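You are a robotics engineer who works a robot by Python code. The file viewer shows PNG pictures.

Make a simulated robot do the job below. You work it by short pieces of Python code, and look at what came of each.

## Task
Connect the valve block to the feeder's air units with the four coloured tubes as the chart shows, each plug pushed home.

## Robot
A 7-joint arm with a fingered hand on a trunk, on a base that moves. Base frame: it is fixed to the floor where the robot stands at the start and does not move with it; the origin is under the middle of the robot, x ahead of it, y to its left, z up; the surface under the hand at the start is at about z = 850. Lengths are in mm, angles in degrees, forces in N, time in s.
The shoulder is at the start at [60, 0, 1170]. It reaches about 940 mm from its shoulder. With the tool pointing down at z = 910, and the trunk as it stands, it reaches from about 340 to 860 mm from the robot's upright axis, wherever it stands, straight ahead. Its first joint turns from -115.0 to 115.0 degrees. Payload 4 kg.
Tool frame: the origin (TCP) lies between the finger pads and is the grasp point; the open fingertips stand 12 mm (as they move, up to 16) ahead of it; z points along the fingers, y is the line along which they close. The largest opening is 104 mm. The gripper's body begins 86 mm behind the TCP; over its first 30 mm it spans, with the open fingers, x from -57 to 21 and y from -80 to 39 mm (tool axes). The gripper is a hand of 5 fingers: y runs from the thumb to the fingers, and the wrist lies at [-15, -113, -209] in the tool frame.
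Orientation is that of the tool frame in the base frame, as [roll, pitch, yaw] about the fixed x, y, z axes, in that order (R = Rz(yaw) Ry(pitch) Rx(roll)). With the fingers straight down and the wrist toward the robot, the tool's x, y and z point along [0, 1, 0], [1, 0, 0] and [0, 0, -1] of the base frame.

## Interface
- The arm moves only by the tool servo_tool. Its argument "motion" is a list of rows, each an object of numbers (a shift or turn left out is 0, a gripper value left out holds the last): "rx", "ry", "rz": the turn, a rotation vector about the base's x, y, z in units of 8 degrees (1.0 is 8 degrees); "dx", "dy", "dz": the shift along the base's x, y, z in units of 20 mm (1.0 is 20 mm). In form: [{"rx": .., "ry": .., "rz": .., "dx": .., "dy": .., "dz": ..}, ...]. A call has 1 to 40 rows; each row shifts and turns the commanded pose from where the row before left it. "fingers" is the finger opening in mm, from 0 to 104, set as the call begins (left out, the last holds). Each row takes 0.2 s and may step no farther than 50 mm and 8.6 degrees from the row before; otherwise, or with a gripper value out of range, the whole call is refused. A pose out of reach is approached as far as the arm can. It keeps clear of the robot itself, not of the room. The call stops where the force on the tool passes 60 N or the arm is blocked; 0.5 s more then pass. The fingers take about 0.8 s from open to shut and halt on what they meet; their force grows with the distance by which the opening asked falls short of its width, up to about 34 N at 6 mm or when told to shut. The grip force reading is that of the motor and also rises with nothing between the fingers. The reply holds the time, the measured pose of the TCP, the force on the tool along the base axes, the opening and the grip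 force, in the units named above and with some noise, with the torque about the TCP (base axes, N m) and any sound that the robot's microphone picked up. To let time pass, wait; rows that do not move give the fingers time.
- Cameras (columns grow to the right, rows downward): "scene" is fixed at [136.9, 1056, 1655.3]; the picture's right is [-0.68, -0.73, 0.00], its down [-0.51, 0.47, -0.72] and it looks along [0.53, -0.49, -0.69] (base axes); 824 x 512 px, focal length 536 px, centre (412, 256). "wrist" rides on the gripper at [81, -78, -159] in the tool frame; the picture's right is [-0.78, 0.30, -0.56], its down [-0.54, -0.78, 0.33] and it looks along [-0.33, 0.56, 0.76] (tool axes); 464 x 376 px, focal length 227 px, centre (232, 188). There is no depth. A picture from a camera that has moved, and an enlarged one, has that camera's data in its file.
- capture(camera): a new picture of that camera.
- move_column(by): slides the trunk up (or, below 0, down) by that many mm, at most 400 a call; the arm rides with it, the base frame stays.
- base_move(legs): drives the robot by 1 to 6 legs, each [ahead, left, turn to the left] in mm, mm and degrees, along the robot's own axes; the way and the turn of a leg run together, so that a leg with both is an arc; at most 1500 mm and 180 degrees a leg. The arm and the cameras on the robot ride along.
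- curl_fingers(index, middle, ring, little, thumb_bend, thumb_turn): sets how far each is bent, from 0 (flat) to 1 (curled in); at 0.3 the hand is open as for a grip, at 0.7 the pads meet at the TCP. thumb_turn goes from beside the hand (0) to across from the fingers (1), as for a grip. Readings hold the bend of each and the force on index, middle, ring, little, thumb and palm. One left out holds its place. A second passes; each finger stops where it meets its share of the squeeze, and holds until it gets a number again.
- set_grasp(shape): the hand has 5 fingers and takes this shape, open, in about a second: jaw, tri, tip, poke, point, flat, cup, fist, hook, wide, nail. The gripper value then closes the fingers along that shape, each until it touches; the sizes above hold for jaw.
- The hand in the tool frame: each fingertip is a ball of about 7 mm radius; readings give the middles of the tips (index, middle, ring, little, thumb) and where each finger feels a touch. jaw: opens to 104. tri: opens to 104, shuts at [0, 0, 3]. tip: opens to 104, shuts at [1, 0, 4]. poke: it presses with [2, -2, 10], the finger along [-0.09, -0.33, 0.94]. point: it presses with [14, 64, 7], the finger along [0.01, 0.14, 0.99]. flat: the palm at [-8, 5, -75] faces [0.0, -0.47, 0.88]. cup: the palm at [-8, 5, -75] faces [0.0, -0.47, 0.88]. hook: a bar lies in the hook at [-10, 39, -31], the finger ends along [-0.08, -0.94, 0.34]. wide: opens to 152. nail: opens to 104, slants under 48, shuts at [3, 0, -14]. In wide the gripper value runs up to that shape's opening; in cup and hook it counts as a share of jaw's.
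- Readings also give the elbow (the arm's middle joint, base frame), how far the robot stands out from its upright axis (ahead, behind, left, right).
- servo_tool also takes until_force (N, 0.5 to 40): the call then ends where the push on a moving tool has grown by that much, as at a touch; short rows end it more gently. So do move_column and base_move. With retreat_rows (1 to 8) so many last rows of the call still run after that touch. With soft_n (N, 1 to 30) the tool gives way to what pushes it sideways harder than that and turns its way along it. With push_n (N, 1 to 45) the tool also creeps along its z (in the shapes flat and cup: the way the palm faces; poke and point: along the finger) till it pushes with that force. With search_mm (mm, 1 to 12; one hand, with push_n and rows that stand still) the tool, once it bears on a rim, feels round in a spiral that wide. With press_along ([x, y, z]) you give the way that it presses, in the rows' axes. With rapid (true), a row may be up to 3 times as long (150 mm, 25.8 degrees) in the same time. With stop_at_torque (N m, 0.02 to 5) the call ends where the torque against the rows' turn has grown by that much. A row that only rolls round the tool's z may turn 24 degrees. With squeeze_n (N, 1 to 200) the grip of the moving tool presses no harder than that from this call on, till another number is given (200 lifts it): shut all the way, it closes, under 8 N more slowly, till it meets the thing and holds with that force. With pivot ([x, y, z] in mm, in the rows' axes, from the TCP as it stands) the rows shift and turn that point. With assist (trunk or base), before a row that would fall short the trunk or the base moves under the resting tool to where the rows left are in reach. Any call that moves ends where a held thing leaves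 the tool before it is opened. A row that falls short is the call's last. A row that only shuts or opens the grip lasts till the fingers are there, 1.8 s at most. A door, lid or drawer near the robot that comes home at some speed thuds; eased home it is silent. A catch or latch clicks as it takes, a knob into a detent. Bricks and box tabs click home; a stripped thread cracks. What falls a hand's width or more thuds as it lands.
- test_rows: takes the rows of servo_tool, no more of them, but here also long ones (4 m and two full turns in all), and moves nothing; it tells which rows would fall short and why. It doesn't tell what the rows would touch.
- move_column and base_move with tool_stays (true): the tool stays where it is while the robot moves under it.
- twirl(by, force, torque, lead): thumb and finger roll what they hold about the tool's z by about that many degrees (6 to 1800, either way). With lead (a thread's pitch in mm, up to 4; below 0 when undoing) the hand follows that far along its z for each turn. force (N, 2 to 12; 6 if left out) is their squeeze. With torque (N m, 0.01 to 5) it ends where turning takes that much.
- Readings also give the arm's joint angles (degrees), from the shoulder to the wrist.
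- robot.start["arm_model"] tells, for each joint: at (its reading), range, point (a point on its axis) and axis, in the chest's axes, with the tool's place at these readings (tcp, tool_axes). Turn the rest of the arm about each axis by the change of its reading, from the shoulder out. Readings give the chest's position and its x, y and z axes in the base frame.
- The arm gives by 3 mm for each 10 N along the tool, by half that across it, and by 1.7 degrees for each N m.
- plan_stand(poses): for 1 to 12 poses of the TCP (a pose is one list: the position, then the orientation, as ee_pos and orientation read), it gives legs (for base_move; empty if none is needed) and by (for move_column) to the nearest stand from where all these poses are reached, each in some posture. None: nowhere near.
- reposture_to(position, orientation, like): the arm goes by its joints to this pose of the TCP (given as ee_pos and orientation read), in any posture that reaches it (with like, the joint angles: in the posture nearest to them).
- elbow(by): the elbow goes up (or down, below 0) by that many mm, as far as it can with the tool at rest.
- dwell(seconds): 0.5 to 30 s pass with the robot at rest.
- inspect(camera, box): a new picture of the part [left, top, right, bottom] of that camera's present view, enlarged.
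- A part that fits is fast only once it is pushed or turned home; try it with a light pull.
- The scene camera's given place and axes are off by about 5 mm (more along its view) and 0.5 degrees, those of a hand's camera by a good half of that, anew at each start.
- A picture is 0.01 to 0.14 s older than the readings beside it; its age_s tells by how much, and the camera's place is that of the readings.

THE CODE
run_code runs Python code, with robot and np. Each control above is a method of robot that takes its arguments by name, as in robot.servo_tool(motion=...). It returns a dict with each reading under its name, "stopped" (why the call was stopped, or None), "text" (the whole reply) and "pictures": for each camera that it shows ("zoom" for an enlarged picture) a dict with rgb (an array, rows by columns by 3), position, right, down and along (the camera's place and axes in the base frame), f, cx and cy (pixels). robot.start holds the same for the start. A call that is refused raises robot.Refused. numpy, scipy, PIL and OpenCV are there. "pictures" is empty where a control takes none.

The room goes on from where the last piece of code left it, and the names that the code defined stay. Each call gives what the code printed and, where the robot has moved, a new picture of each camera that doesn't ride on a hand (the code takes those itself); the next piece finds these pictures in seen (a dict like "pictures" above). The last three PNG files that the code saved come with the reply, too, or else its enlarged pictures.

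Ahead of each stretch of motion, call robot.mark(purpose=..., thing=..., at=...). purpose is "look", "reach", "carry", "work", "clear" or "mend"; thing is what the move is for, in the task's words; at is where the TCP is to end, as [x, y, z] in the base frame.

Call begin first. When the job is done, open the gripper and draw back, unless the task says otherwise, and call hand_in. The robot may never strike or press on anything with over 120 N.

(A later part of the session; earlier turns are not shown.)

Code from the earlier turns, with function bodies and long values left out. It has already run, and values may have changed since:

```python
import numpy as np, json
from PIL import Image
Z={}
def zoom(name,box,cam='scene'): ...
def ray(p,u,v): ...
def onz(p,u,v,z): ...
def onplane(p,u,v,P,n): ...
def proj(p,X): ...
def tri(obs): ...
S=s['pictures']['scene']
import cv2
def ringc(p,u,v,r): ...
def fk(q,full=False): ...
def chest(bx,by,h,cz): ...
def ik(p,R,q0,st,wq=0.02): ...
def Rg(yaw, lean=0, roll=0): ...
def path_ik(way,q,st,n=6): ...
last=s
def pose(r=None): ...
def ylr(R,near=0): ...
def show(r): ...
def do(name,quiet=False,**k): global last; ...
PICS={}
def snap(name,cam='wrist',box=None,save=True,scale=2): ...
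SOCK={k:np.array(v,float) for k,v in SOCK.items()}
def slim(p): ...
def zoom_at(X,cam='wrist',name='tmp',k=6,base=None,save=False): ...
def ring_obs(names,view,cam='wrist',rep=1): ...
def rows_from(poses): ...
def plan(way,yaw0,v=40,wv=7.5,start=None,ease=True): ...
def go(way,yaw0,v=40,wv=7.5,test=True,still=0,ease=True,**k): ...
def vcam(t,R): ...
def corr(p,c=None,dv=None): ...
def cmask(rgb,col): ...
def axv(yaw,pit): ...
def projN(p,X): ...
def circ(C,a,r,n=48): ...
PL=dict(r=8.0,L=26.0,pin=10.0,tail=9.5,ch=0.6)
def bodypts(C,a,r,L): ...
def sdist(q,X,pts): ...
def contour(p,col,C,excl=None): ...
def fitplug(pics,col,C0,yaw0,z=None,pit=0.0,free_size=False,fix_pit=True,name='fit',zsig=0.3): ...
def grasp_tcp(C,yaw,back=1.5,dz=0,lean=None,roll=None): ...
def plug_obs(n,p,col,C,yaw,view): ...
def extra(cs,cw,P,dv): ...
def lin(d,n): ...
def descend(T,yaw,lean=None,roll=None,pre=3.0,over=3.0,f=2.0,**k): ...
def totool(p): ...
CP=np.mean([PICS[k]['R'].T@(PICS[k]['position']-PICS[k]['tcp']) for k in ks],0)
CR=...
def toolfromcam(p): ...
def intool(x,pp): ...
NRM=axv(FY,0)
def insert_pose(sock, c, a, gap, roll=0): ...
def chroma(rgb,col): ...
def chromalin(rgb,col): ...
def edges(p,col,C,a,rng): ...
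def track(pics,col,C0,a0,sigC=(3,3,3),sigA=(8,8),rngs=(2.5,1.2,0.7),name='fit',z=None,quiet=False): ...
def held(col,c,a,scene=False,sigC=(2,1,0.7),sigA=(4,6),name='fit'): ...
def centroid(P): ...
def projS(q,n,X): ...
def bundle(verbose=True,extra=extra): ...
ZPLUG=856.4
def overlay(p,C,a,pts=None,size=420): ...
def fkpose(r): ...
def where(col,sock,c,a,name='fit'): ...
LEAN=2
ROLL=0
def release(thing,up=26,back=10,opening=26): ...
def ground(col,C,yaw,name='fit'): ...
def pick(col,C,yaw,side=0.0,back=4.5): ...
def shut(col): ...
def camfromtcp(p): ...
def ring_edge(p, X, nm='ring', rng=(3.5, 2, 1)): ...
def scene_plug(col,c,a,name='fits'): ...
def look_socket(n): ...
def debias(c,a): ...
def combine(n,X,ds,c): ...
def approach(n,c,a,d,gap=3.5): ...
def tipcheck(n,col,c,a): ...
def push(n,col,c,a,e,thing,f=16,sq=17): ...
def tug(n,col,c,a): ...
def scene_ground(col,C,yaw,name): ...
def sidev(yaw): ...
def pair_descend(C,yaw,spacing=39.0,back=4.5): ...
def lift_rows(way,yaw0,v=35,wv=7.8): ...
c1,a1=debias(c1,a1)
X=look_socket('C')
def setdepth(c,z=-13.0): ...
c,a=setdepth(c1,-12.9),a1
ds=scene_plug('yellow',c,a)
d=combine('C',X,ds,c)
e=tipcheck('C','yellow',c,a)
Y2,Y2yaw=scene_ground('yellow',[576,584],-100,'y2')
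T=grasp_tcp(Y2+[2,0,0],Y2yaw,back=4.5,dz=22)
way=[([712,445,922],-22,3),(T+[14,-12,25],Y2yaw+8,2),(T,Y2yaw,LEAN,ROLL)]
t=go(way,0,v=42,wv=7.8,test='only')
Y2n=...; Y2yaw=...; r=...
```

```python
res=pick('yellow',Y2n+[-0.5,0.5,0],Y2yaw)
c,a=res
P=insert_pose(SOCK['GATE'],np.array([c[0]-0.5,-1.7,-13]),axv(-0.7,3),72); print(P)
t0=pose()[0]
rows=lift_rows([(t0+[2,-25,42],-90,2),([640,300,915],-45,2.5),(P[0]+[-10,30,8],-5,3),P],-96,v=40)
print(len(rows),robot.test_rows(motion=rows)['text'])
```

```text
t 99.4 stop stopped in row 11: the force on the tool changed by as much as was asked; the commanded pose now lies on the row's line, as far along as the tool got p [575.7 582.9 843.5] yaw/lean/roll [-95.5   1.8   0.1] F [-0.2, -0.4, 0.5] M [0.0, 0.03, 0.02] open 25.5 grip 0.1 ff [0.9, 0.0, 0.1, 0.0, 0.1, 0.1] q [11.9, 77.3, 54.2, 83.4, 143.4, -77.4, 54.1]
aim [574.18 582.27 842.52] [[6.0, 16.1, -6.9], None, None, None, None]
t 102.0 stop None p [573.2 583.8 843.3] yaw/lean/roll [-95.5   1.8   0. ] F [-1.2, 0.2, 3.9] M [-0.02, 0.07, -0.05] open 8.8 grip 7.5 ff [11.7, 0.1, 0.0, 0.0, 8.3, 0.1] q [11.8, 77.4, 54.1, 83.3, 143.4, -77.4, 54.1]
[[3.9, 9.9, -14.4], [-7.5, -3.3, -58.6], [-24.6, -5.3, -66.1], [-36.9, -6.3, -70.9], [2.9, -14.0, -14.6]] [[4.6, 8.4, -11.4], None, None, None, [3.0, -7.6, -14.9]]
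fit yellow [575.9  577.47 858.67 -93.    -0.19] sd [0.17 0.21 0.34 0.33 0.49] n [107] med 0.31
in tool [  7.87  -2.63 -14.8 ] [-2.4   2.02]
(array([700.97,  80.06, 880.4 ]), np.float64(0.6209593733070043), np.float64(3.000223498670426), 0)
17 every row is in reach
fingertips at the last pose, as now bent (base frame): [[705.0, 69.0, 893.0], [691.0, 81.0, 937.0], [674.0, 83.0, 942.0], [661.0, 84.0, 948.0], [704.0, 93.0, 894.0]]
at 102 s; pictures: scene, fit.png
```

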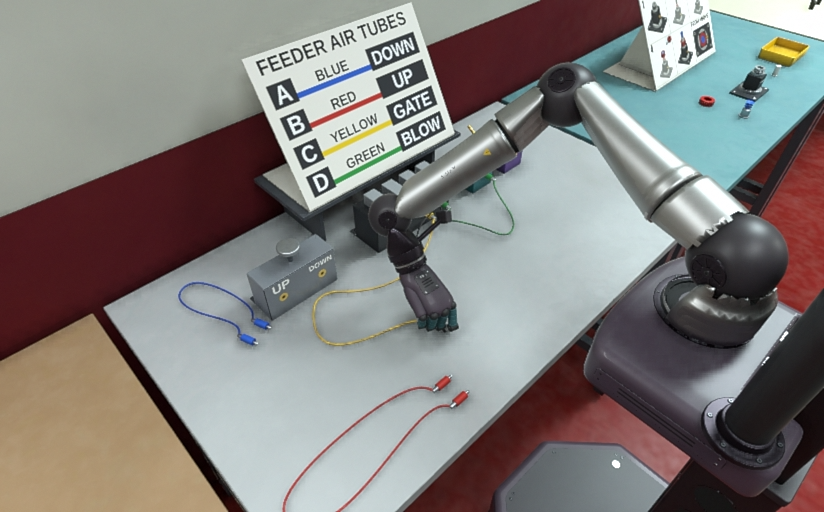

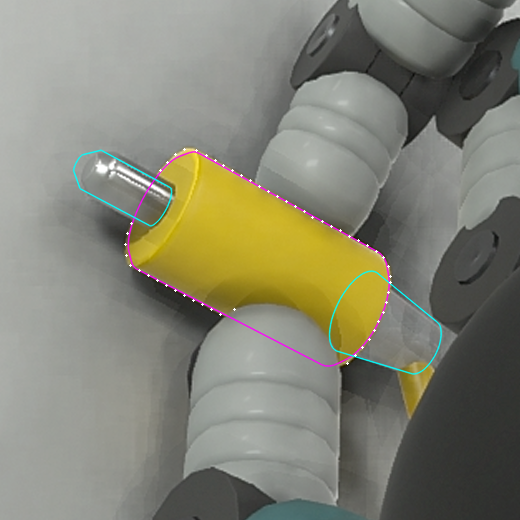

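```python
robot.mark(purpose='carry',thing='yellow tube, second plug to GATE',at=[783,82,880])
r=do('servo_tool',motion=rows,squeeze_n=11,fingers=0)
def line_up(n,col,c,a):
    c1,a1=held(col,np.array([c[0]-0.3,-2.1,-13.7]),axv(-0.5,4),name='fit1'); c1,a1=debias(c1,a1); c1=setdepth(c1,0.7*-13.0+0.3*c1[2]); print('plug',c1,a1)
    X=look_socket(n); ds=scene_plug(col,c1,a1); d=combine(n,X,ds,c1); return c1,a1,d
c,a,d=line_up('GATE','yellow',c,a)
```

```text
t 106.7 stop None p [702.5  78.2 878.1] yaw/lean/roll [0.4 2.8 0.1] F [0.0, -0.3, 0.9] M [0.01, 0.0, 0.01] open 8.4 grip 10.4 ff [9.1, 0.0, 0.0, 0.0, 9.2, 0.0] q [53.3, 66.2, 44.0, 85.6, 83.0, -62.9, -56.1]
fit1 yellow [708.74  80.54 894.02   0.45  -2.58] sd [0.19 0.21 0.41 1.12 2.18] n [104] med 0.29
in tool [  7.71  -2.39 -14.28] axis yaw/pitch in tool [-0.06  5.34] tip [ 30.56  -2.41 -12.14] tip in base [731.67  80.71 892.98]
plug [  7.13  -1.84 -13.05] [ 1.   -0.01  0.04]
GATE by tcp [-0.41  1.44  0.  ] by cam [-0.95  0.74  0.  ]
fits yellow [708.93  79.19 892.6    1.71  -0.56] sd [0.4  0.59 0.46 1.23 0.98] n [44] med 0.21
scene shift [-0.05 -0.86  1.12]
delta [ 0.1  -0.9   1.21]
at 107 s; pictures: scene, fit1.png, ring.png, fits.png
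```

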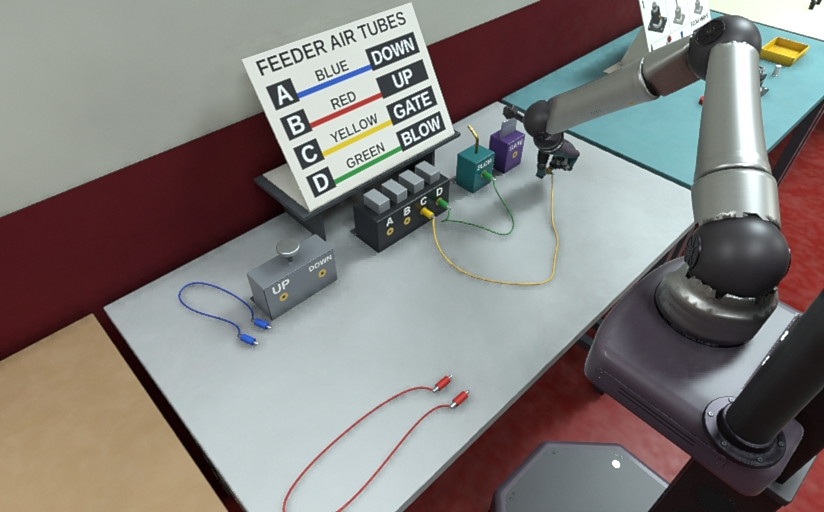

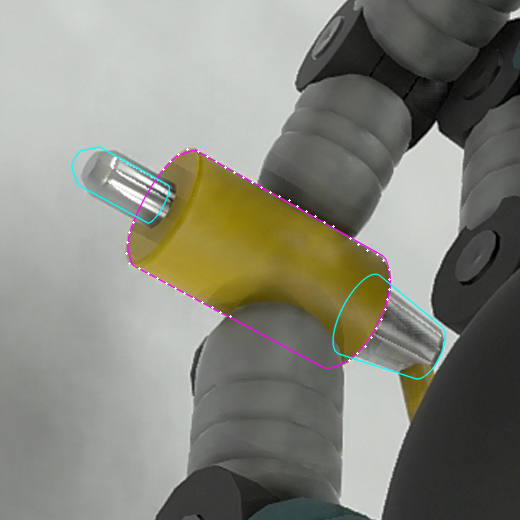

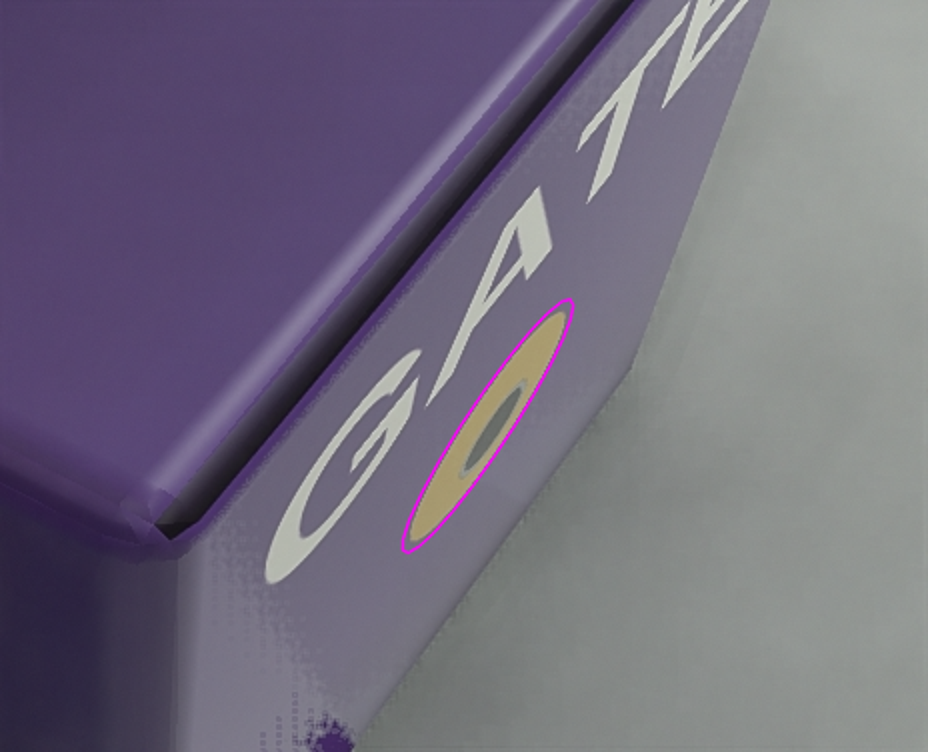

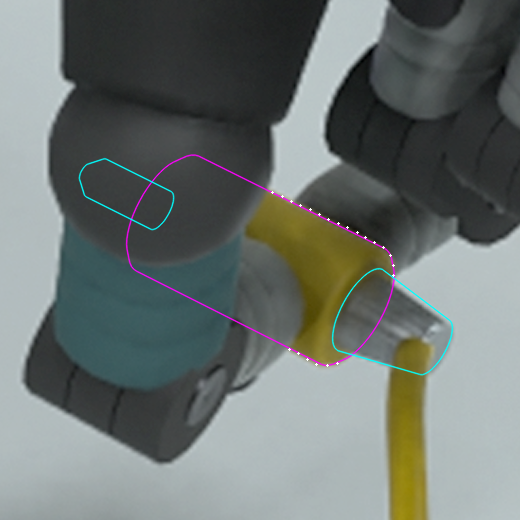

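```python
def seat(n,col,c,a,d,thing):
    r=approach(n,c,a,d); e=tipcheck(n,col,c,a)
    if abs(e[1])>1.8 or abs(e[2])>1.8: print('off line, not pushing'); return e
    r=push(n,col,c,a,e,thing)
    if r.get('heard'): r=tug(n,col,c,a)
    return e
def tug(n,col,c,a):
    F=np.array(last['wrist_force'])@NRM; d=np.clip((4.0-F)*0.45,2,6)
    r=do('servo_tool',motion=lin(-NRM*d,3)+[dict(dx=0.0)]*3); print('pull',d,r.get('mean force'),r.get('heard'))
    where(col,SOCK[n],c,a,name='fit'); return r
e=seat('GATE','yellow',c,a,d,'yellow tube, second plug into GATE')
```

```text
t 108.2 stop None p [768.7  84.4 880.6] yaw/lean/roll [0.91 2.7  0.2 ] F [0.6, 0.6, 1.0] M [0.01, 0.01, -0.02] open 8.4 grip 10.8 ff [9.1, 0.0, 0.1, 0.1, 9.1, 0.0] q [45.8, 71.6, 44.7, 70.8, 86.6, -65.6, -63.5]
fits yellow [774.23  85.82 893.84   2.07  -0.22] sd [0.43 0.57 0.45 1.23 0.98] n [48] med 0.23
scene shift [-0.95 -0.47 -0.14]
tip vs socket (along,left,up): by reading [-4.36  3.    0.27] with scene [-5.56  2.44  0.1 ]
off line, not pushing
at 108 s; pictures: scene, fits.png
```

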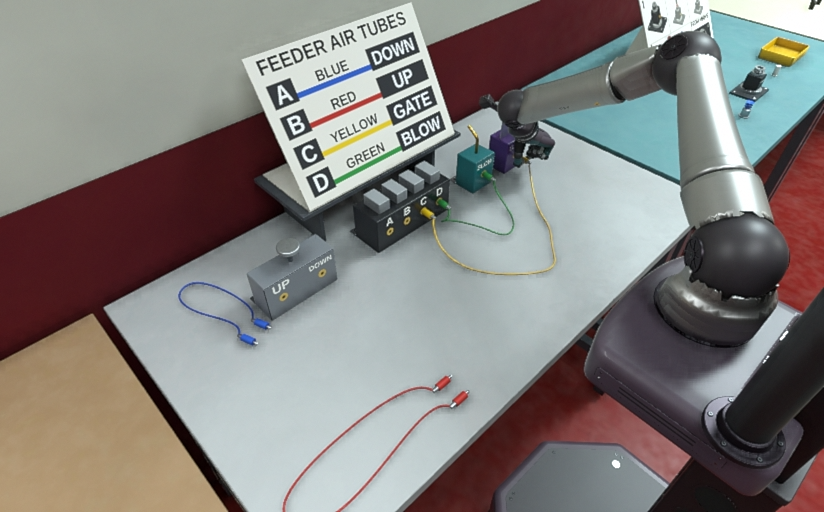

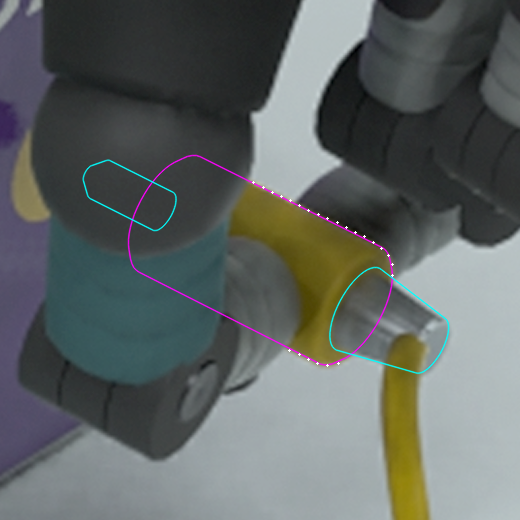

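```python
p=snap('w8'); t,R=toolfromcam(p); L=np.cross([0,0,1],NRM)
for nm,(t_,R_) in dict(cam=(t,R),tcp=pose(),fk=fkpose(last)).items():
    e_=t_+R_@(c+a*22.95)-SOCK['GATE']; print(nm,np.array([e_@NRM,e_@L,e_[2]]))
q=corr(camfromtcp(p))
im=Image.fromarray(p['rgb']).resize((1392,1128),Image.BICUBIC); im=np.array(im)
def box(n,w=35.,dep=60.):
    o=SOCK[n].copy(); o[2]=939.3
    return np.array([o+L*w,o-L*w,o-L*w+NRM*dep,o+L*w+NRM*dep])
cv2.polylines(im,[((projN(q,box('GATE'))*3-.5)*8).astype(np.int32)],True,(255,255,0),1,cv2.LINE_AA,3)
Image.fromarray(im[350:900,250:800]).resize((1100,1100),Image.BICUBIC).save('o1.png')
p5=PICS['w5']; t5=np.array([766.5,201.9,879.7])+[-0.7,-0.7,0.25]; R5=p5['R']; M=R5@CR; q5=corr(dict(p5,position=t5+R5@CP,right=M[:,0],down=M[:,1],along=M[:,2]))
im=np.array(Image.fromarray(p5['rgb']).resize((1392,1128),Image.BICUBIC))
cv2.polylines(im,[((projN(q5,box('BLOW'))*3-.5)*8).astype(np.int32)],True,(255,255,0),1,cv2.LINE_AA,3)
Image.fromarray(im[250:800,250:800]).resize((1100,1100),Image.BICUBIC).save('o2.png')
```

```text
cam [-4.84  1.81  0.58]
tcp [-4.36  3.    0.27]
fk [-5.55  2.03  0.3 ]
at 108 s; pictures: w8.png, o1.png, o2.png
```

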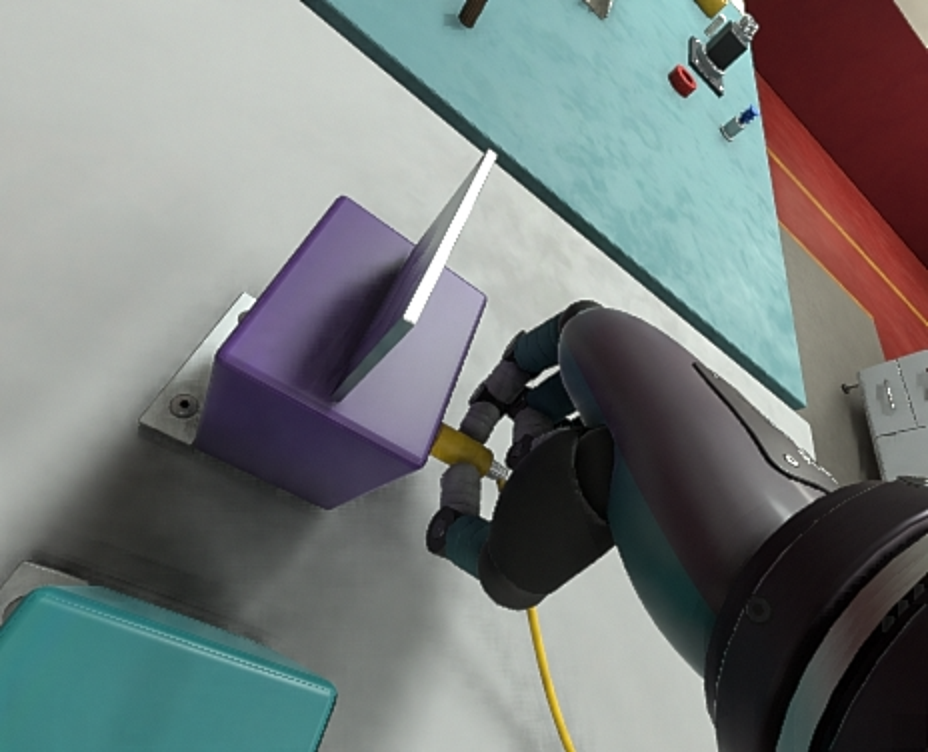

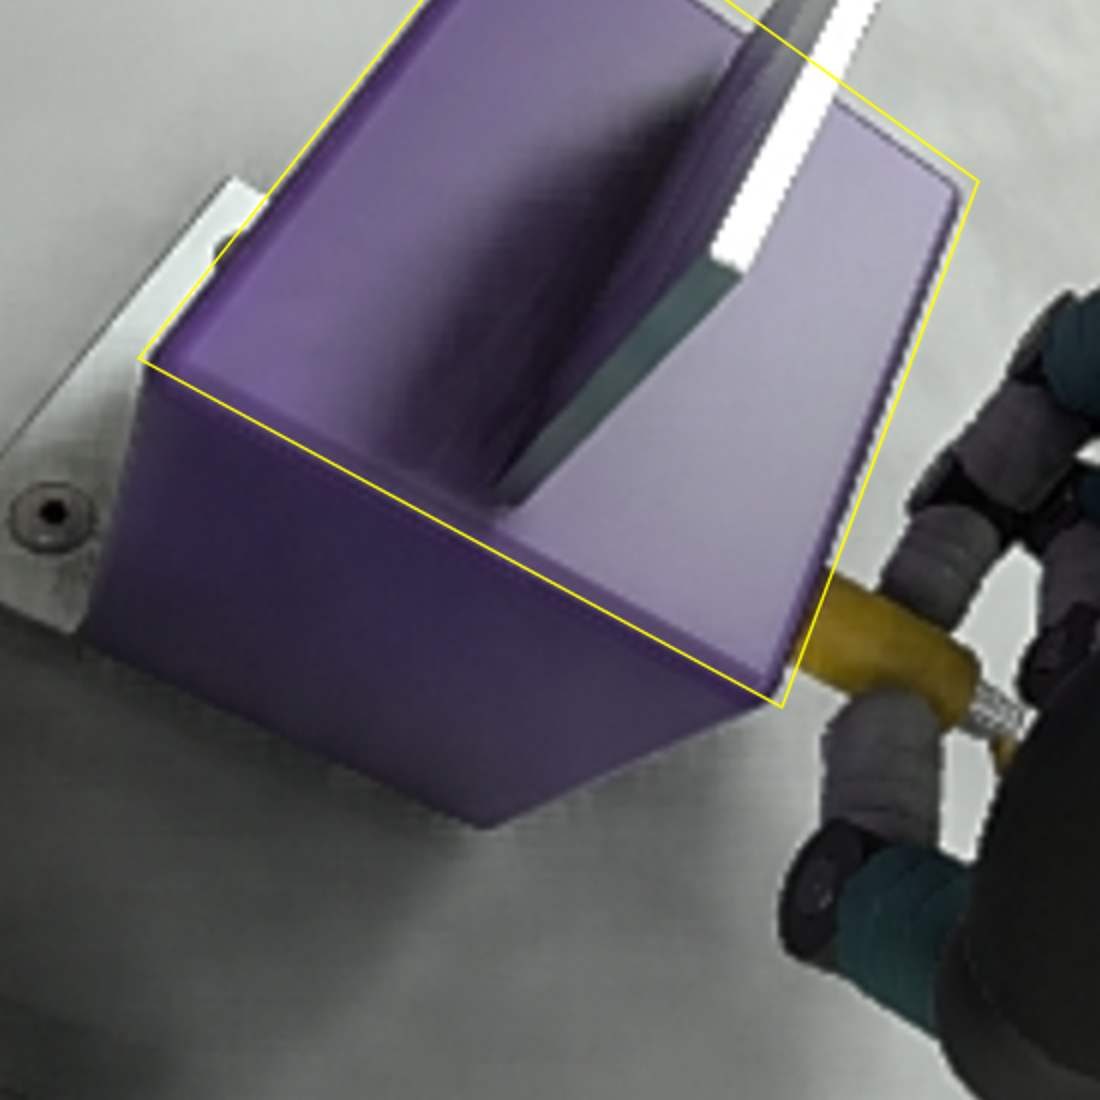

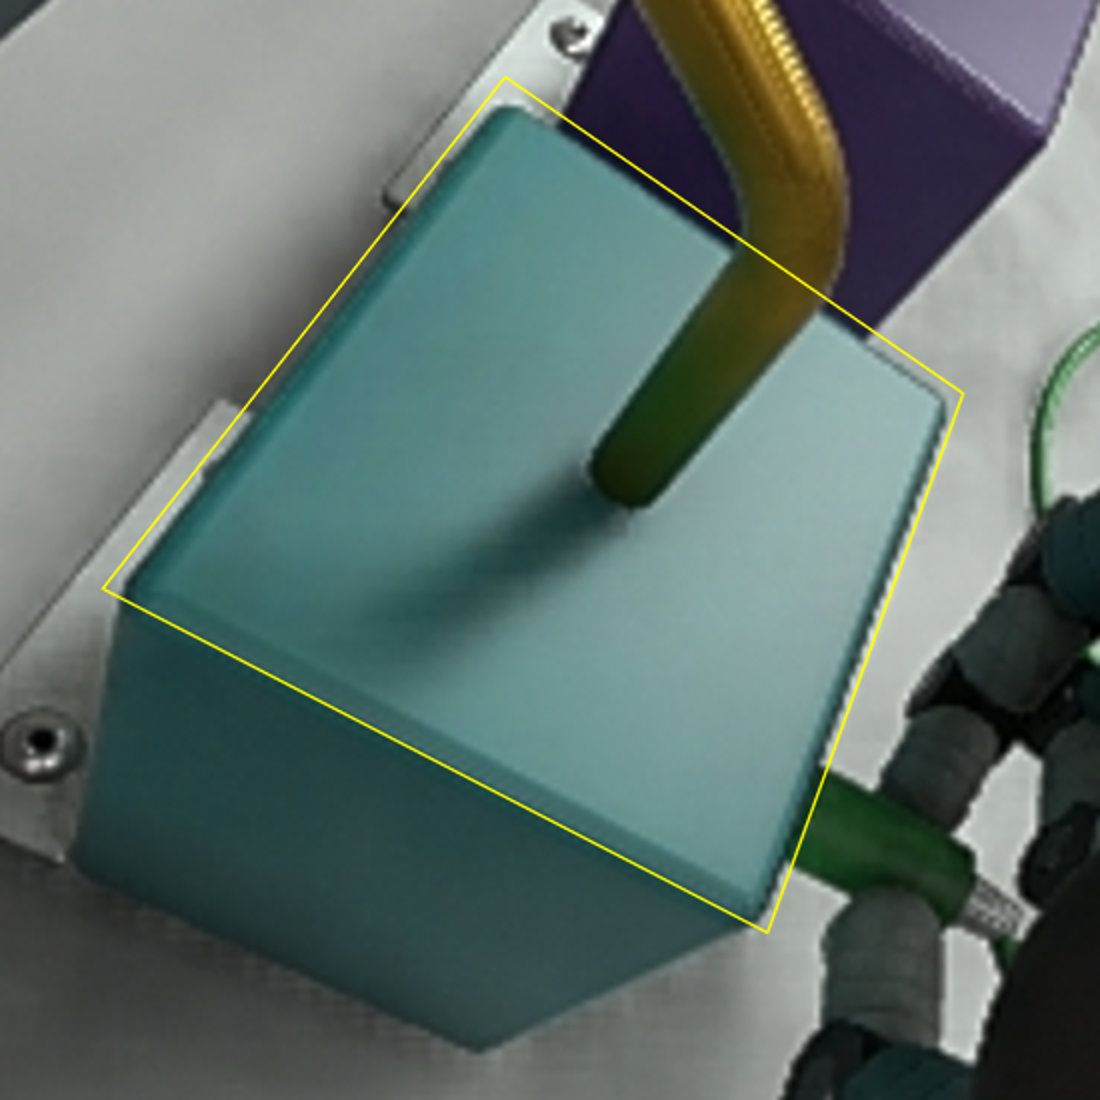

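```python
e=np.array([-5.3,2.1,0.25])
r=push('GATE','yellow',c,a,e,'yellow tube, second plug into GATE')
if r.get('heard'): r=tug('GATE','yellow',c,a)
```

```text
t 111.3 stop stopped in row 13: the force on the tool changed by as much as was asked; the commanded pose now lies on the row's line, as far along as the tool got p [781.   79.3 880.2] yaw/lean/roll [0.5 2.7 0.1] F [-7.5, -1.6, 1.3] M [0.04, -0.09, 0.02] open 7.4 grip 17.3 ff [16.4, 0.1, 0.1, 0.0, 15.7, 0.0] q [44.4, 73.2, 44.5, 66.8, 87.3, -66.0, -65.3]
moved [12.3 -5.1 -0.4] heard None []
fits yellow [787.32  81.74 892.9    2.08   0.37] sd [0.43 0.56 0.45 1.66 1.36] n [43] med 0.41
fitw yellow [782.19  81.63 894.     2.38   0.3 ] sd [0.28 0.27 0.46 0.97 1.61] n [42] med 0.38
body front vs face (along, left, up): scene [-2.28 -1.93 -0.87] wrist [-7.42 -1.93  0.24] by tcp [-5.28 -2.68 -0.06] in tool [  3.99  -1.61 -13.33]
at 111 s; pictures: scene, fits.png, fitw.png
```

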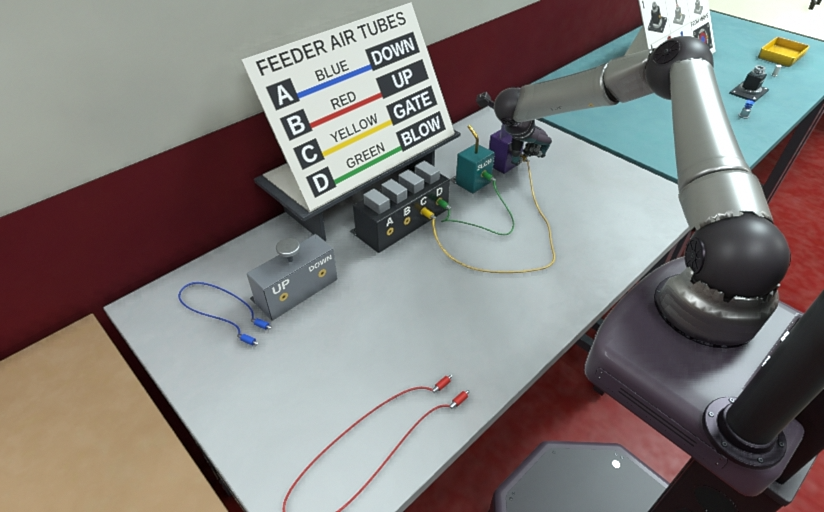

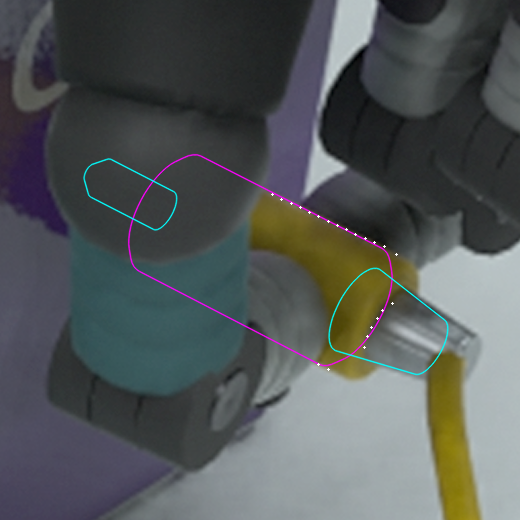

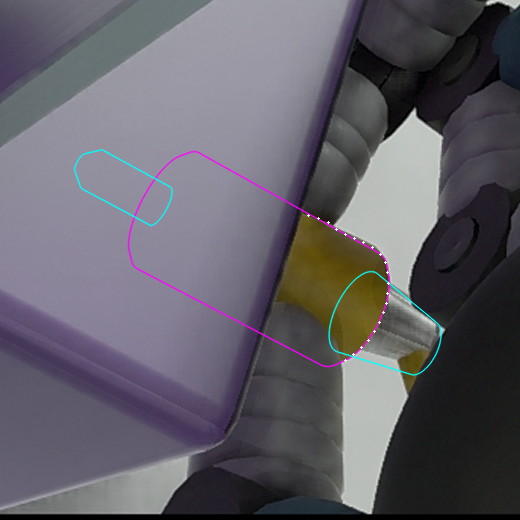

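```python
print(last['text'])
c2=np.array([3.6,-1.6,-13.2])
t,R=pose(); ps=zoom_at(t+R@c2,'scene',name='hs',k=12,save=True); pw=zoom_at(t+R@c2,name='hw',k=5,save=True)
x=track([ps],'yellow',t+R@c2,R@a,sigC=(2,1,0.7),sigA=(5,5),name='fits')
tw,Rw=toolfromcam(pw); y=track([pw],'yellow',tw+Rw@c2,Rw@a,sigC=(3,0.7,0.5),sigA=(5,3),name='fitw')
for nm,xx in (('scene',x),('wrist',y)):
    e_=xx[:3]-SOCK['GATE']; print(nm,e_@NRM+13,e_@L,e_[2])
for nm,(t_,R_) in dict(cam=(tw,Rw),tcp=pose(),fk=fkpose(last)).items():
    e_=t_+R_@c2-SOCK['GATE']; print(nm,np.array([e_@NRM+13,e_@L,e_[2]]))
```

```text
time_s: 111.3
ee_pos: [781.0, 79.3, 880.2]
orientation: [-179.9, -2.7, 0.5]
wrist_force: [-7.5, -1.6, 1.3]
moment: [0.04, -0.09, 0.02]
opening: 7.4
grip_force: 17.3
shape: nail
bend: [0.75, 1.0, 1.0, 1.0, 0.5, 1.0]
finger forces: [16.4, 0.1, 0.1, 0.0, 15.7, 0.0]
fingertips: [[4.1, 8.7, -14.2], [-7.5, -3.3, -58.6], [-25.4, -4.2, -67.0], [-37.5, -4.6, -71.5], [-0.4, -13.1, -15.4]]
touch: [[3.8, 4.9, -14.3], -, -, -, [0.3, -7.4, -15.2]]
joint angles: [44.4, 73.2, 44.5, 66.8, 87.3, -66.0, -65.3]
elbow: [453.9, 171.1, 1270.2]
joints allow a turn about the tool's z of: [60.0, -70.0]
trunk travel left (down, up): [-746.0, 244.0]
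robot x, y, heading: [155.0, 404.8, 0.3]
stands out: [654.0, 276.0, 276.0, 379.0]
chest position: [154.1, 402.6, 1166.4]
chest axes: [[1.0, 0.0032, -0.001], [-0.0032, 1.0, 0.0007], [0.001, -0.0007, 1.0]]
stopped in row 13: the force on the tool changed by as much as was asked; the commanded pose now lies on the row's line, as far along as the tool got
fits yellow [783.67  81.84 892.95   1.87  -0.68] sd [0.57 0.66 0.51 3.87 2.93] n [50] med 0.09
fitw yellow [782.06  81.73 893.82   4.55   0.87] sd [0.29 0.27 0.46 1.36 2.43] n [41] med 0.23
scene -5.930078076226998 -1.7466462948316683 -0.8200876445514496
wrist -7.5441272395968575 -1.816060931265776 0.05888837642419276
cam [-7.8  -1.93  0.08]
tcp [-5.66 -2.69 -0.21]
fk [-8.08 -3.4  -1.83]
at 111 s; pictures: hw.png, fits.png, fitw.png
```

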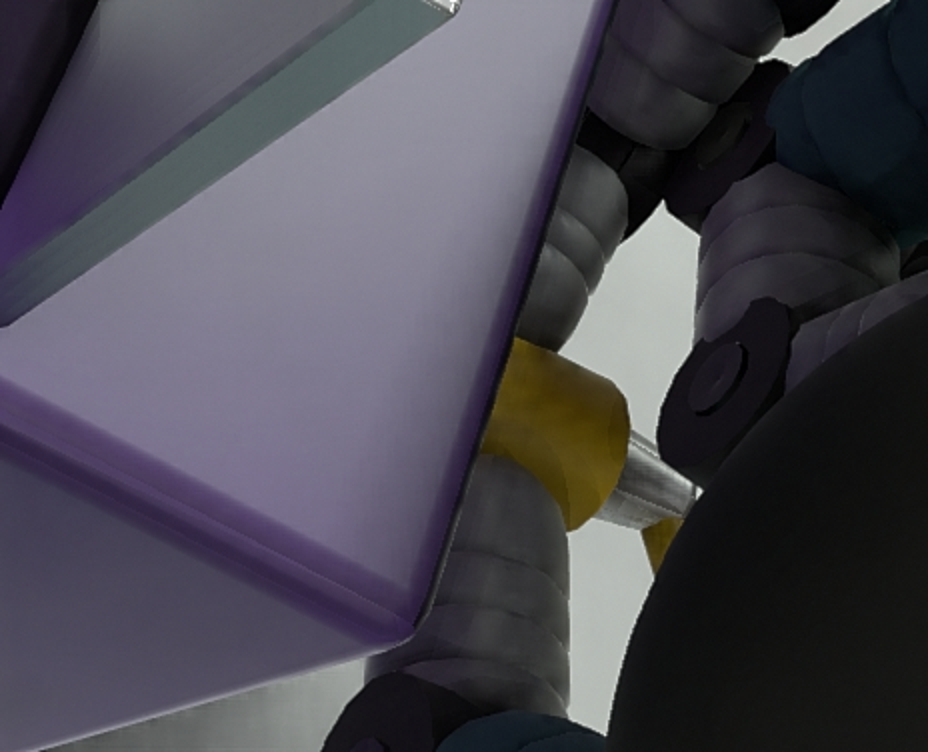

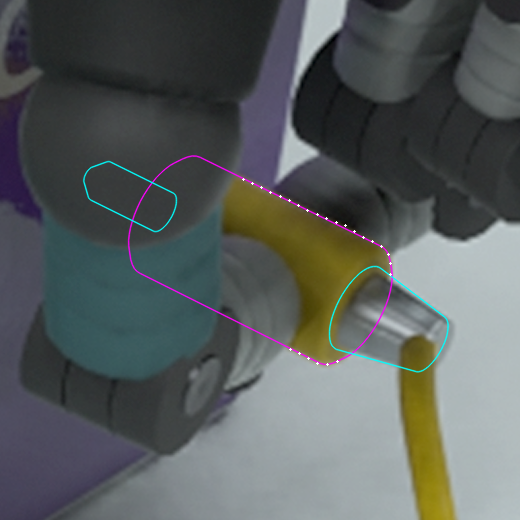

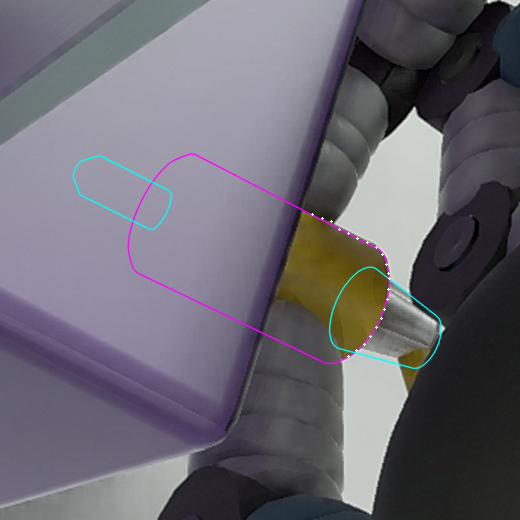

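```python
robot.mark(purpose='mend',thing='yellow tube, second plug in GATE',at=[778,81.3,880.6])
r=do('servo_tool',motion=lin(-NRM*3.2+L*1.9+[0,0,0.2],2)+[dict(dx=0.0)]*3); print(r.get('mean force'),r['fingertips'])
c2=np.array([5.5,-1.6,-13.1])
t,R=pose(); ps=zoom_at(t+R@c2,'scene',name='hs',k=12); pw=zoom_at(t+R@c2,name='hw',k=5)
tw,Rw=toolfromcam(pw); y=track([pw],'yellow',tw+Rw@c2,Rw@a,sigC=(3,0.7,0.5),sigA=(5,3),name='fitw'); c2,a2=intool(y,pw); print(c2)
x=track([ps],'yellow',t+R@c2,R@a,sigC=(2,1,0.7),sigA=(5,5),name='fits')
for nm,xx in (('scene',x),('wrist',y)):
    e_=xx[:3]-SOCK['GATE']; print(nm,e_@NRM+13,e_@L,e_[2])
for nm,(t_,R_) in dict(cam=(tw,Rw),tcp=pose(),fk=fkpose(last)).items():
    e_=t_+R_@c2-SOCK['GATE']; print(nm,np.array([e_@NRM+13,e_@L,e_[2]]))
```

```text
t 112.4 stop None p [779.5  83.6 879.9] yaw/lean/roll [1.11 2.7  0.2 ] F [-3.5, -1.6, -0.3] M [-0.02, -0.09, 0.02] open 7.0 grip 17.8 ff [15.8, 0.0, 0.1, 0.0, 14.9, 0.1] q [44.6, 72.7, 44.6, 68.0, 87.1, -65.8, -65.0]
[-4.41, -0.51, -0.11] [[3.3, 8.9, -14.0], [-7.5, -3.3, -58.6], [-25.4, -4.2, -67.0], [-37.5, -4.6, -71.5], [3.0, -12.7, -15.4]]
fitw yellow [783.24  85.59 893.58  -1.95   1.45] sd [0.27 0.35 0.47 1.84 2.37] n [42] med 0.22
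[  5.94  -1.97 -12.97]
fits yellow [784.06  85.59 893.14   0.26   2.84] sd [0.56 0.66 0.51 3.79 3.06] n [52] med 0.24
scene -5.454940650083824 1.994225153935013 -0.627205732563084
wrist -6.2738329162759605 2.0084389426678007 -0.18962108746165995
cam [-6.27  2.01 -0.19]
tcp [-4.73  2.02 -0.62]
fk [-7.13  0.87 -1.29]
at 112 s; pictures: scene, fitw.png, fits.png
```

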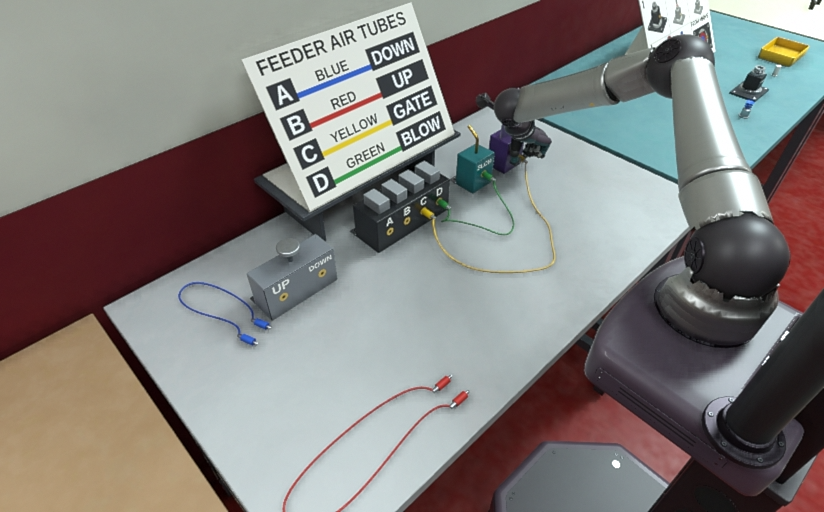

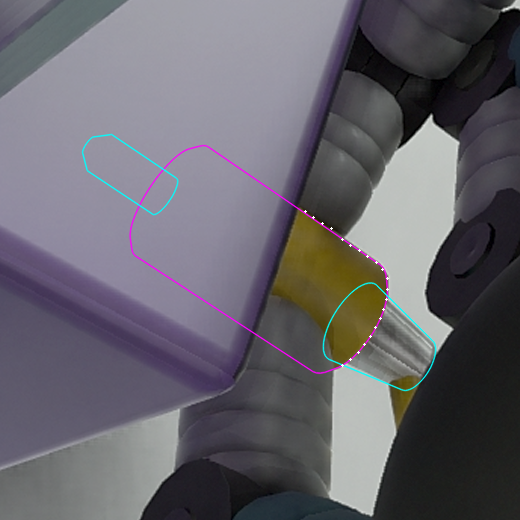

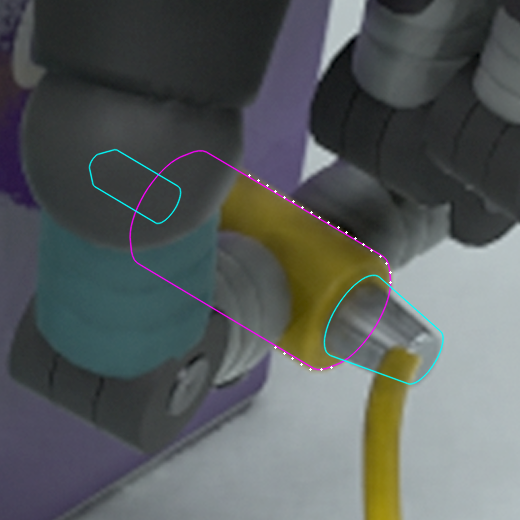

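```python
robot.mark(purpose='work',thing='yellow tube, second plug into GATE',at=[784,82,880.6])
t0=pose()[0]
r=do('servo_tool',motion=lin(NRM*1.5+[0,-0.2,0.5],1)+lin(NRM*15,12),until_force=13,squeeze_n=20,fingers=0)
print(pose()[0]-t0,r.get('heard'),r['fingertips'],r.get('touch'),r['chest position'],r['chest axes'])
where('yellow',SOCK['GATE'],np.array([4.5,-1.7,-13.1]),a)
```

```text
t 115.5 stop stopped in row 13: the force on the tool changed by as much as was asked; the commanded pose now lies on the row's line, as far along as the tool got p [784.2  82.8 879.9] yaw/lean/roll [0.5 2.6 0.1] F [-6.1, 0.0, 1.3] M [0.02, -0.07, -0.06] open 7.2 grip 20.0 ff [18.8, 0.0, 0.0, 0.0, 19.1, 0.1] q [43.7, 73.4, 44.6, 65.8, 87.7, -66.3, -66.0]
[ 4.7 -0.8  0. ] snap [[4.2, 8.5, -13.4], [-7.5, -3.3, -58.6], [-25.4, -4.2, -67.0], [-37.5, -4.6, -71.5], [1.1, -13.3, -15.9]] [[4.0, 5.8, -13.3], None, None, None, [-0.1, -8.1, -15.9]] [154.3, 402.8, 1166.5] [[1.0, 0.0032, -0.0011], [-0.0032, 1.0, 0.0005], [0.0011, -0.0005, 1.0]]
fits yellow [789.19  83.95 893.98   1.57  -0.49] sd [0.46 0.55 0.43 1.61 1.25] n [53] med 0.13
fitw yellow [787.26  84.13 893.68   1.6   -0.08] sd [0.28 0.33 0.47 1.38 1.72] n [31] med 0.12
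body front vs face (along, left, up): scene [-0.36  0.24  0.22] wrist [-2.29  0.46 -0.09] by tcp [-1.42  0.82 -0.56] in tool [  4.53  -1.7  -13.11]
at 115 s; pictures: scene, fits.png, fitw.png
```

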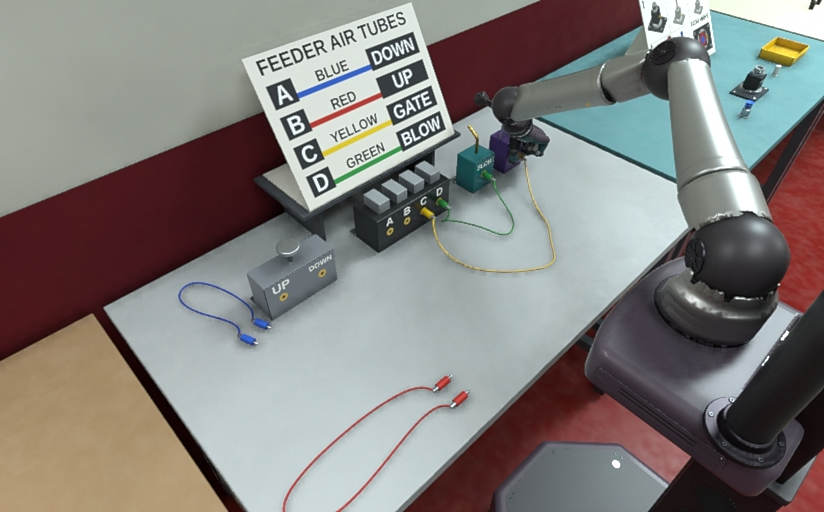

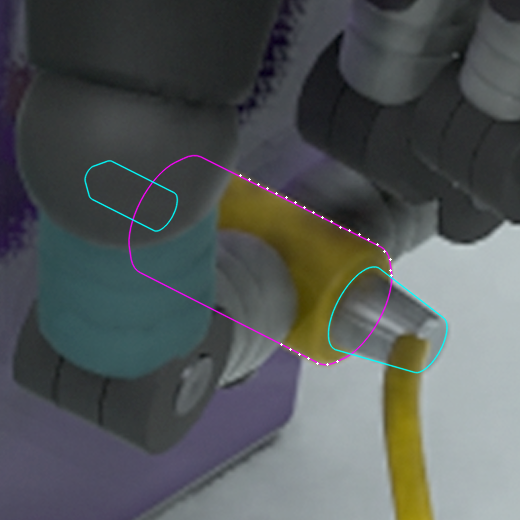

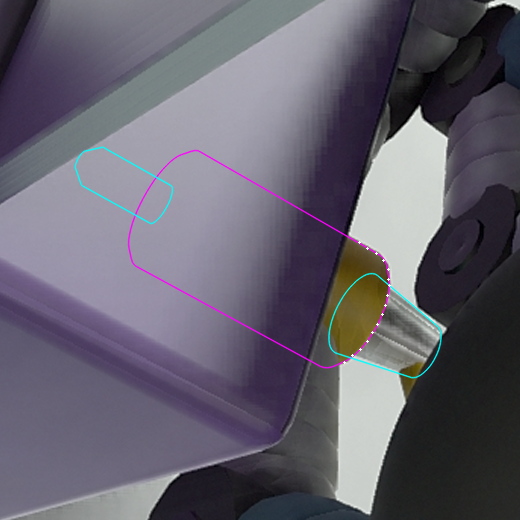

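```python
r=tug('GATE','yellow',np.array([6,-1.7,-13.1]),a)
Sx=corr(dict(S,cam='scene'))
def zc(k): return corr(dict(slim(Z[k]),cam='scene'))
R1,R1yaw=scene_ground('red',onz(zc('red'),316,188,ZPLUG),-88,'r1'); R2,R2yaw=scene_ground('red',onz(zc('red'),495,346,ZPLUG),-88,'r2')
B1,B1yaw=scene_ground('blue',onz(zc('blue'),459,195,ZPLUG),204,'b1'); B2,B2yaw=scene_ground('blue',onz(zc('blue'),322,355,ZPLUG),204,'b2')
Sc=zc('cyl'); print('cyl corners',onz(Sc,289,488,849.6),onz(Sc,197,398,849.6),'top',onz(Sc,245,323,939.3),onz(Sc,151,236,939.3),onz(Sc,524,23,939.3))
print('knob',onplane(Sc,373,87,[786+31,0,0],[1,0,0]))
p=snap('bl','scene',box=[165,240,345,360],save=True)
def tube_len(pts,p): 
    P=np.array([onz(corr(p),u,v,852) for u,v in pts]); return np.linalg.norm(np.diff(P,axis=0),axis=1).sum(),P
print(tube_len([(243,332),(240,325),(232,320),(220,317),(203,312),(187,305),(180,295),(184,286),(196,282),(212,285),(230,291),(246,302),(253,312),(254,320)],dict(S,cam='scene')))
```

```text
t 116.7 stop None p [782.7  83.  880.4] yaw/lean/roll [0.71 2.5  0.2 ] F [2.6, -2.1, -0.6] M [0.01, 0.04, -0.02] open 6.9 grip 20.3 ff [19.9, 0.1, 0.0, 0.1, 17.7, 0.0] q [44.0, 73.0, 44.7, 66.6, 87.6, -66.2, -65.7]
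pull 4.5442715567193845 [2.15, -2.18, -0.68] None
fits yellow [789.01  84.42 894.19   1.24   0.03] sd [0.46 0.55 0.43 1.6  1.25] n [51] med 0.11
fitw yellow [788.31  84.68 894.05   1.03   0.1 ] sd [0.27 0.34 0.47 1.37 1.74] n [31] med 0.14
body front vs face (along, left, up): scene [-0.53  0.71  0.43] wrist [-1.23  0.98  0.29] by tcp [-1.49  1.08 -0.03] in tool [  5.94  -1.75 -13.09]
r1 red [467.1  671.9  856.4  -89.11   0.  ] sd [0.07 0.14 0.01 0.35 0.01] n [122] med 0.06
r2 red [426.25 671.23 856.4  -89.22   0.  ] sd [0.07 0.14 0.01 0.35 0.01] n [122] med 0.06
b1 blue [ 788.36  834.23  856.4  -157.62   -0.  ] sd [0.14 0.08 0.01 0.35 0.01] n [130] med 0.09
b2 blue [ 773.1   871.64  856.4  -157.9    -0.  ] sd [0.14 0.08 0.01 0.34 0.01] n [130] med 0.14
cyl corners [787.57 813.03 849.6 ] [846.3  815.41 849.6 ] top [784.74 813.44 939.3 ] [841.23 816.08 939.3 ] [845.75 658.13 939.3 ]
knob [817.   735.79 975.66]
(np.float64(406.38855786147224), array([[798.57, 868.77, 852.  ],
       [817.12, 864.56, 852.  ],
       [838.12, 869.75, 852.  ],
       [860.14, 883.12, 852.  ],
       [893.43, 901.41, 852.  ],
       [930.8 , 916.25, 852.  ],
       [964.64, 914.75, 852.  ],
       [982.21, 897.95, 852.  ],
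       [976.27, 874.89, 852.  ],
       [946.83, 854.72, 852.  ],
       [907.67, 835.8 , 852.  ],
       [860.37, 826.89, 852.  ],
       [828.7 , 829.88, 852.  ],
       [810.01, 838.7 , 852.  ]]))
at 117 s; pictures: scene, b1.png, b2.png, bl.png
```

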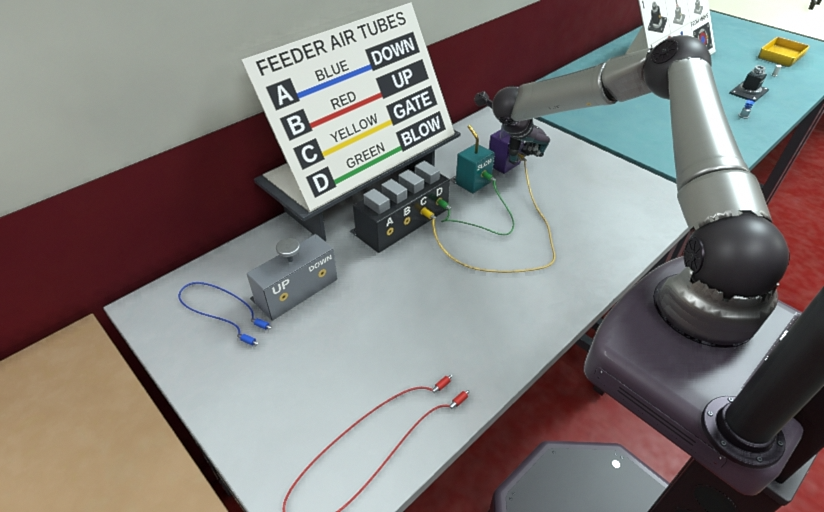

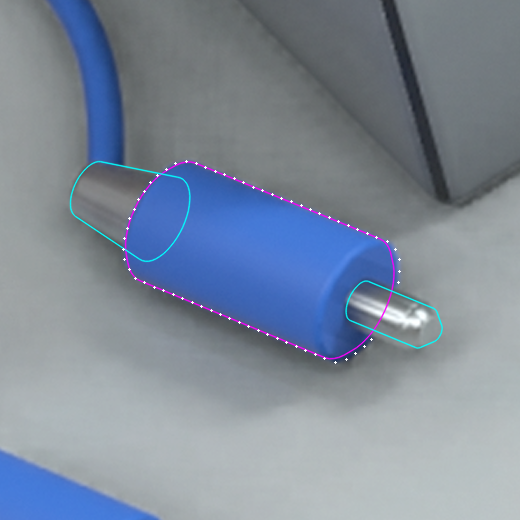

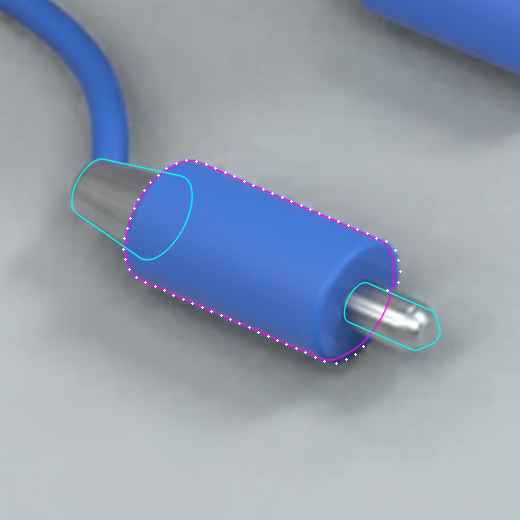

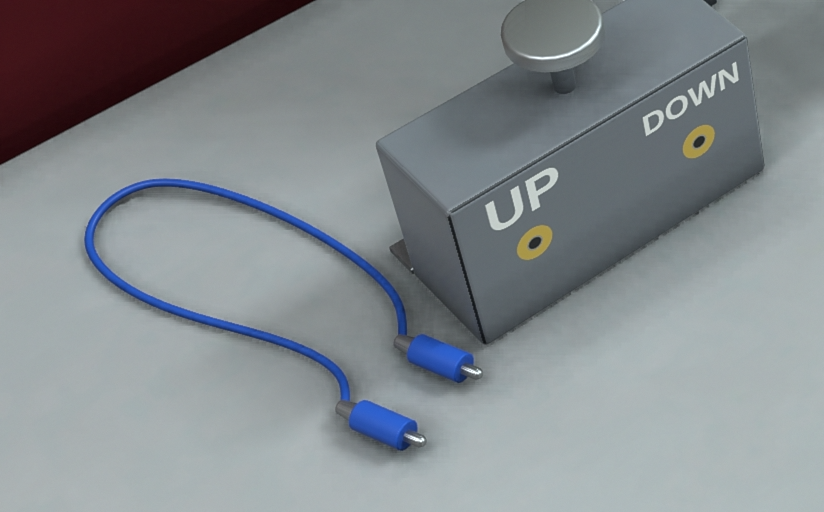

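```python
r=release('yellow tube, second plug',opening=22)
T=grasp_tcp(R1+[2.5,0,0],R1yaw,back=4.5,dz=22)-5.0*sidev(R1yaw)
way=[([715,170,925],-6,3),([560,520,925],-58,2.5),(T+[10,-25,25],R1yaw+6,2),(T,R1yaw,LEAN,ROLL)]
t=go(way,0,v=46,wv=7.8,test='only')
st=(155,405,0.3,1167)
q=path_ik([(pose()[0],0,3)]+[(w_[0],w_[1],w_[2]) for w_ in way]+[(T-[0,0,22],R1yaw,2),([690,457,890],0,3),([775,457,880],0,3)],np.array(last['joint angles']),st)
```

```text
t 118.7 stop None p [773.7  83.7 906.2] yaw/lean/roll [0.7 2.5 0.1] F [0.0, 0.6, 0.4] M [0.0, -0.02, 0.02] open 24.0 grip 0.0 ff [0.0, 0.0, 0.0, 0.0, 0.0, 0.0] q [45.8, 69.4, 45.6, 70.2, 88.8, -67.1, -65.9]
TEST 17 every row is in reach
fingertips at the last pose, as now bent (base frame): [[453.0, 674.0, 879.0], [476.0, 688.0, 912.0], [478.0, 704.0, 920.0], [480.0, 715.0, 925.0], [491.0, 676.0, 880.0]]
[715, 170, 925] -6 3 q [ 45.  61.  48.  88.  92. -74. -47.] err 0.0 elbow [ 432.  188. 1335.]
[560, 520, 925] -58 2.5 q [ 13.  64.  56.  95. 136. -91.  29.] err 0.0 elbow [ 520.  332. 1322.]
[483.3  653.37 889.52] -83.10679264635658 2 q [  1.  70.  56.  94. 148. -75.  59.] err 0.0 elbow [ 543.  399. 1288.]
[473.3  678.37 864.52] -89.10679264635658 2 q [ -2.  73.  55.  92. 148. -69.  64.] err 0.0 elbow [ 549.  415. 1269.]
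[473.3  678.37 842.52] -89.10679264635658 2 q [ -2.  75.  53.  91. 147. -68.  63.] err 0.0 elbow [ 553.  420. 1255.]
[690, 457, 890] 0 3 q [ 11.  63.  45.  92. 102. -82. -22.] err 0.0 elbow [ 522.  344. 1324.]
[775, 457, 880] 0 3 q [  7.  71.  44.  72. 101. -84. -34.] err 0.0 elbow [ 543.  364. 1281.]
at 119 s; pictures: scene
```

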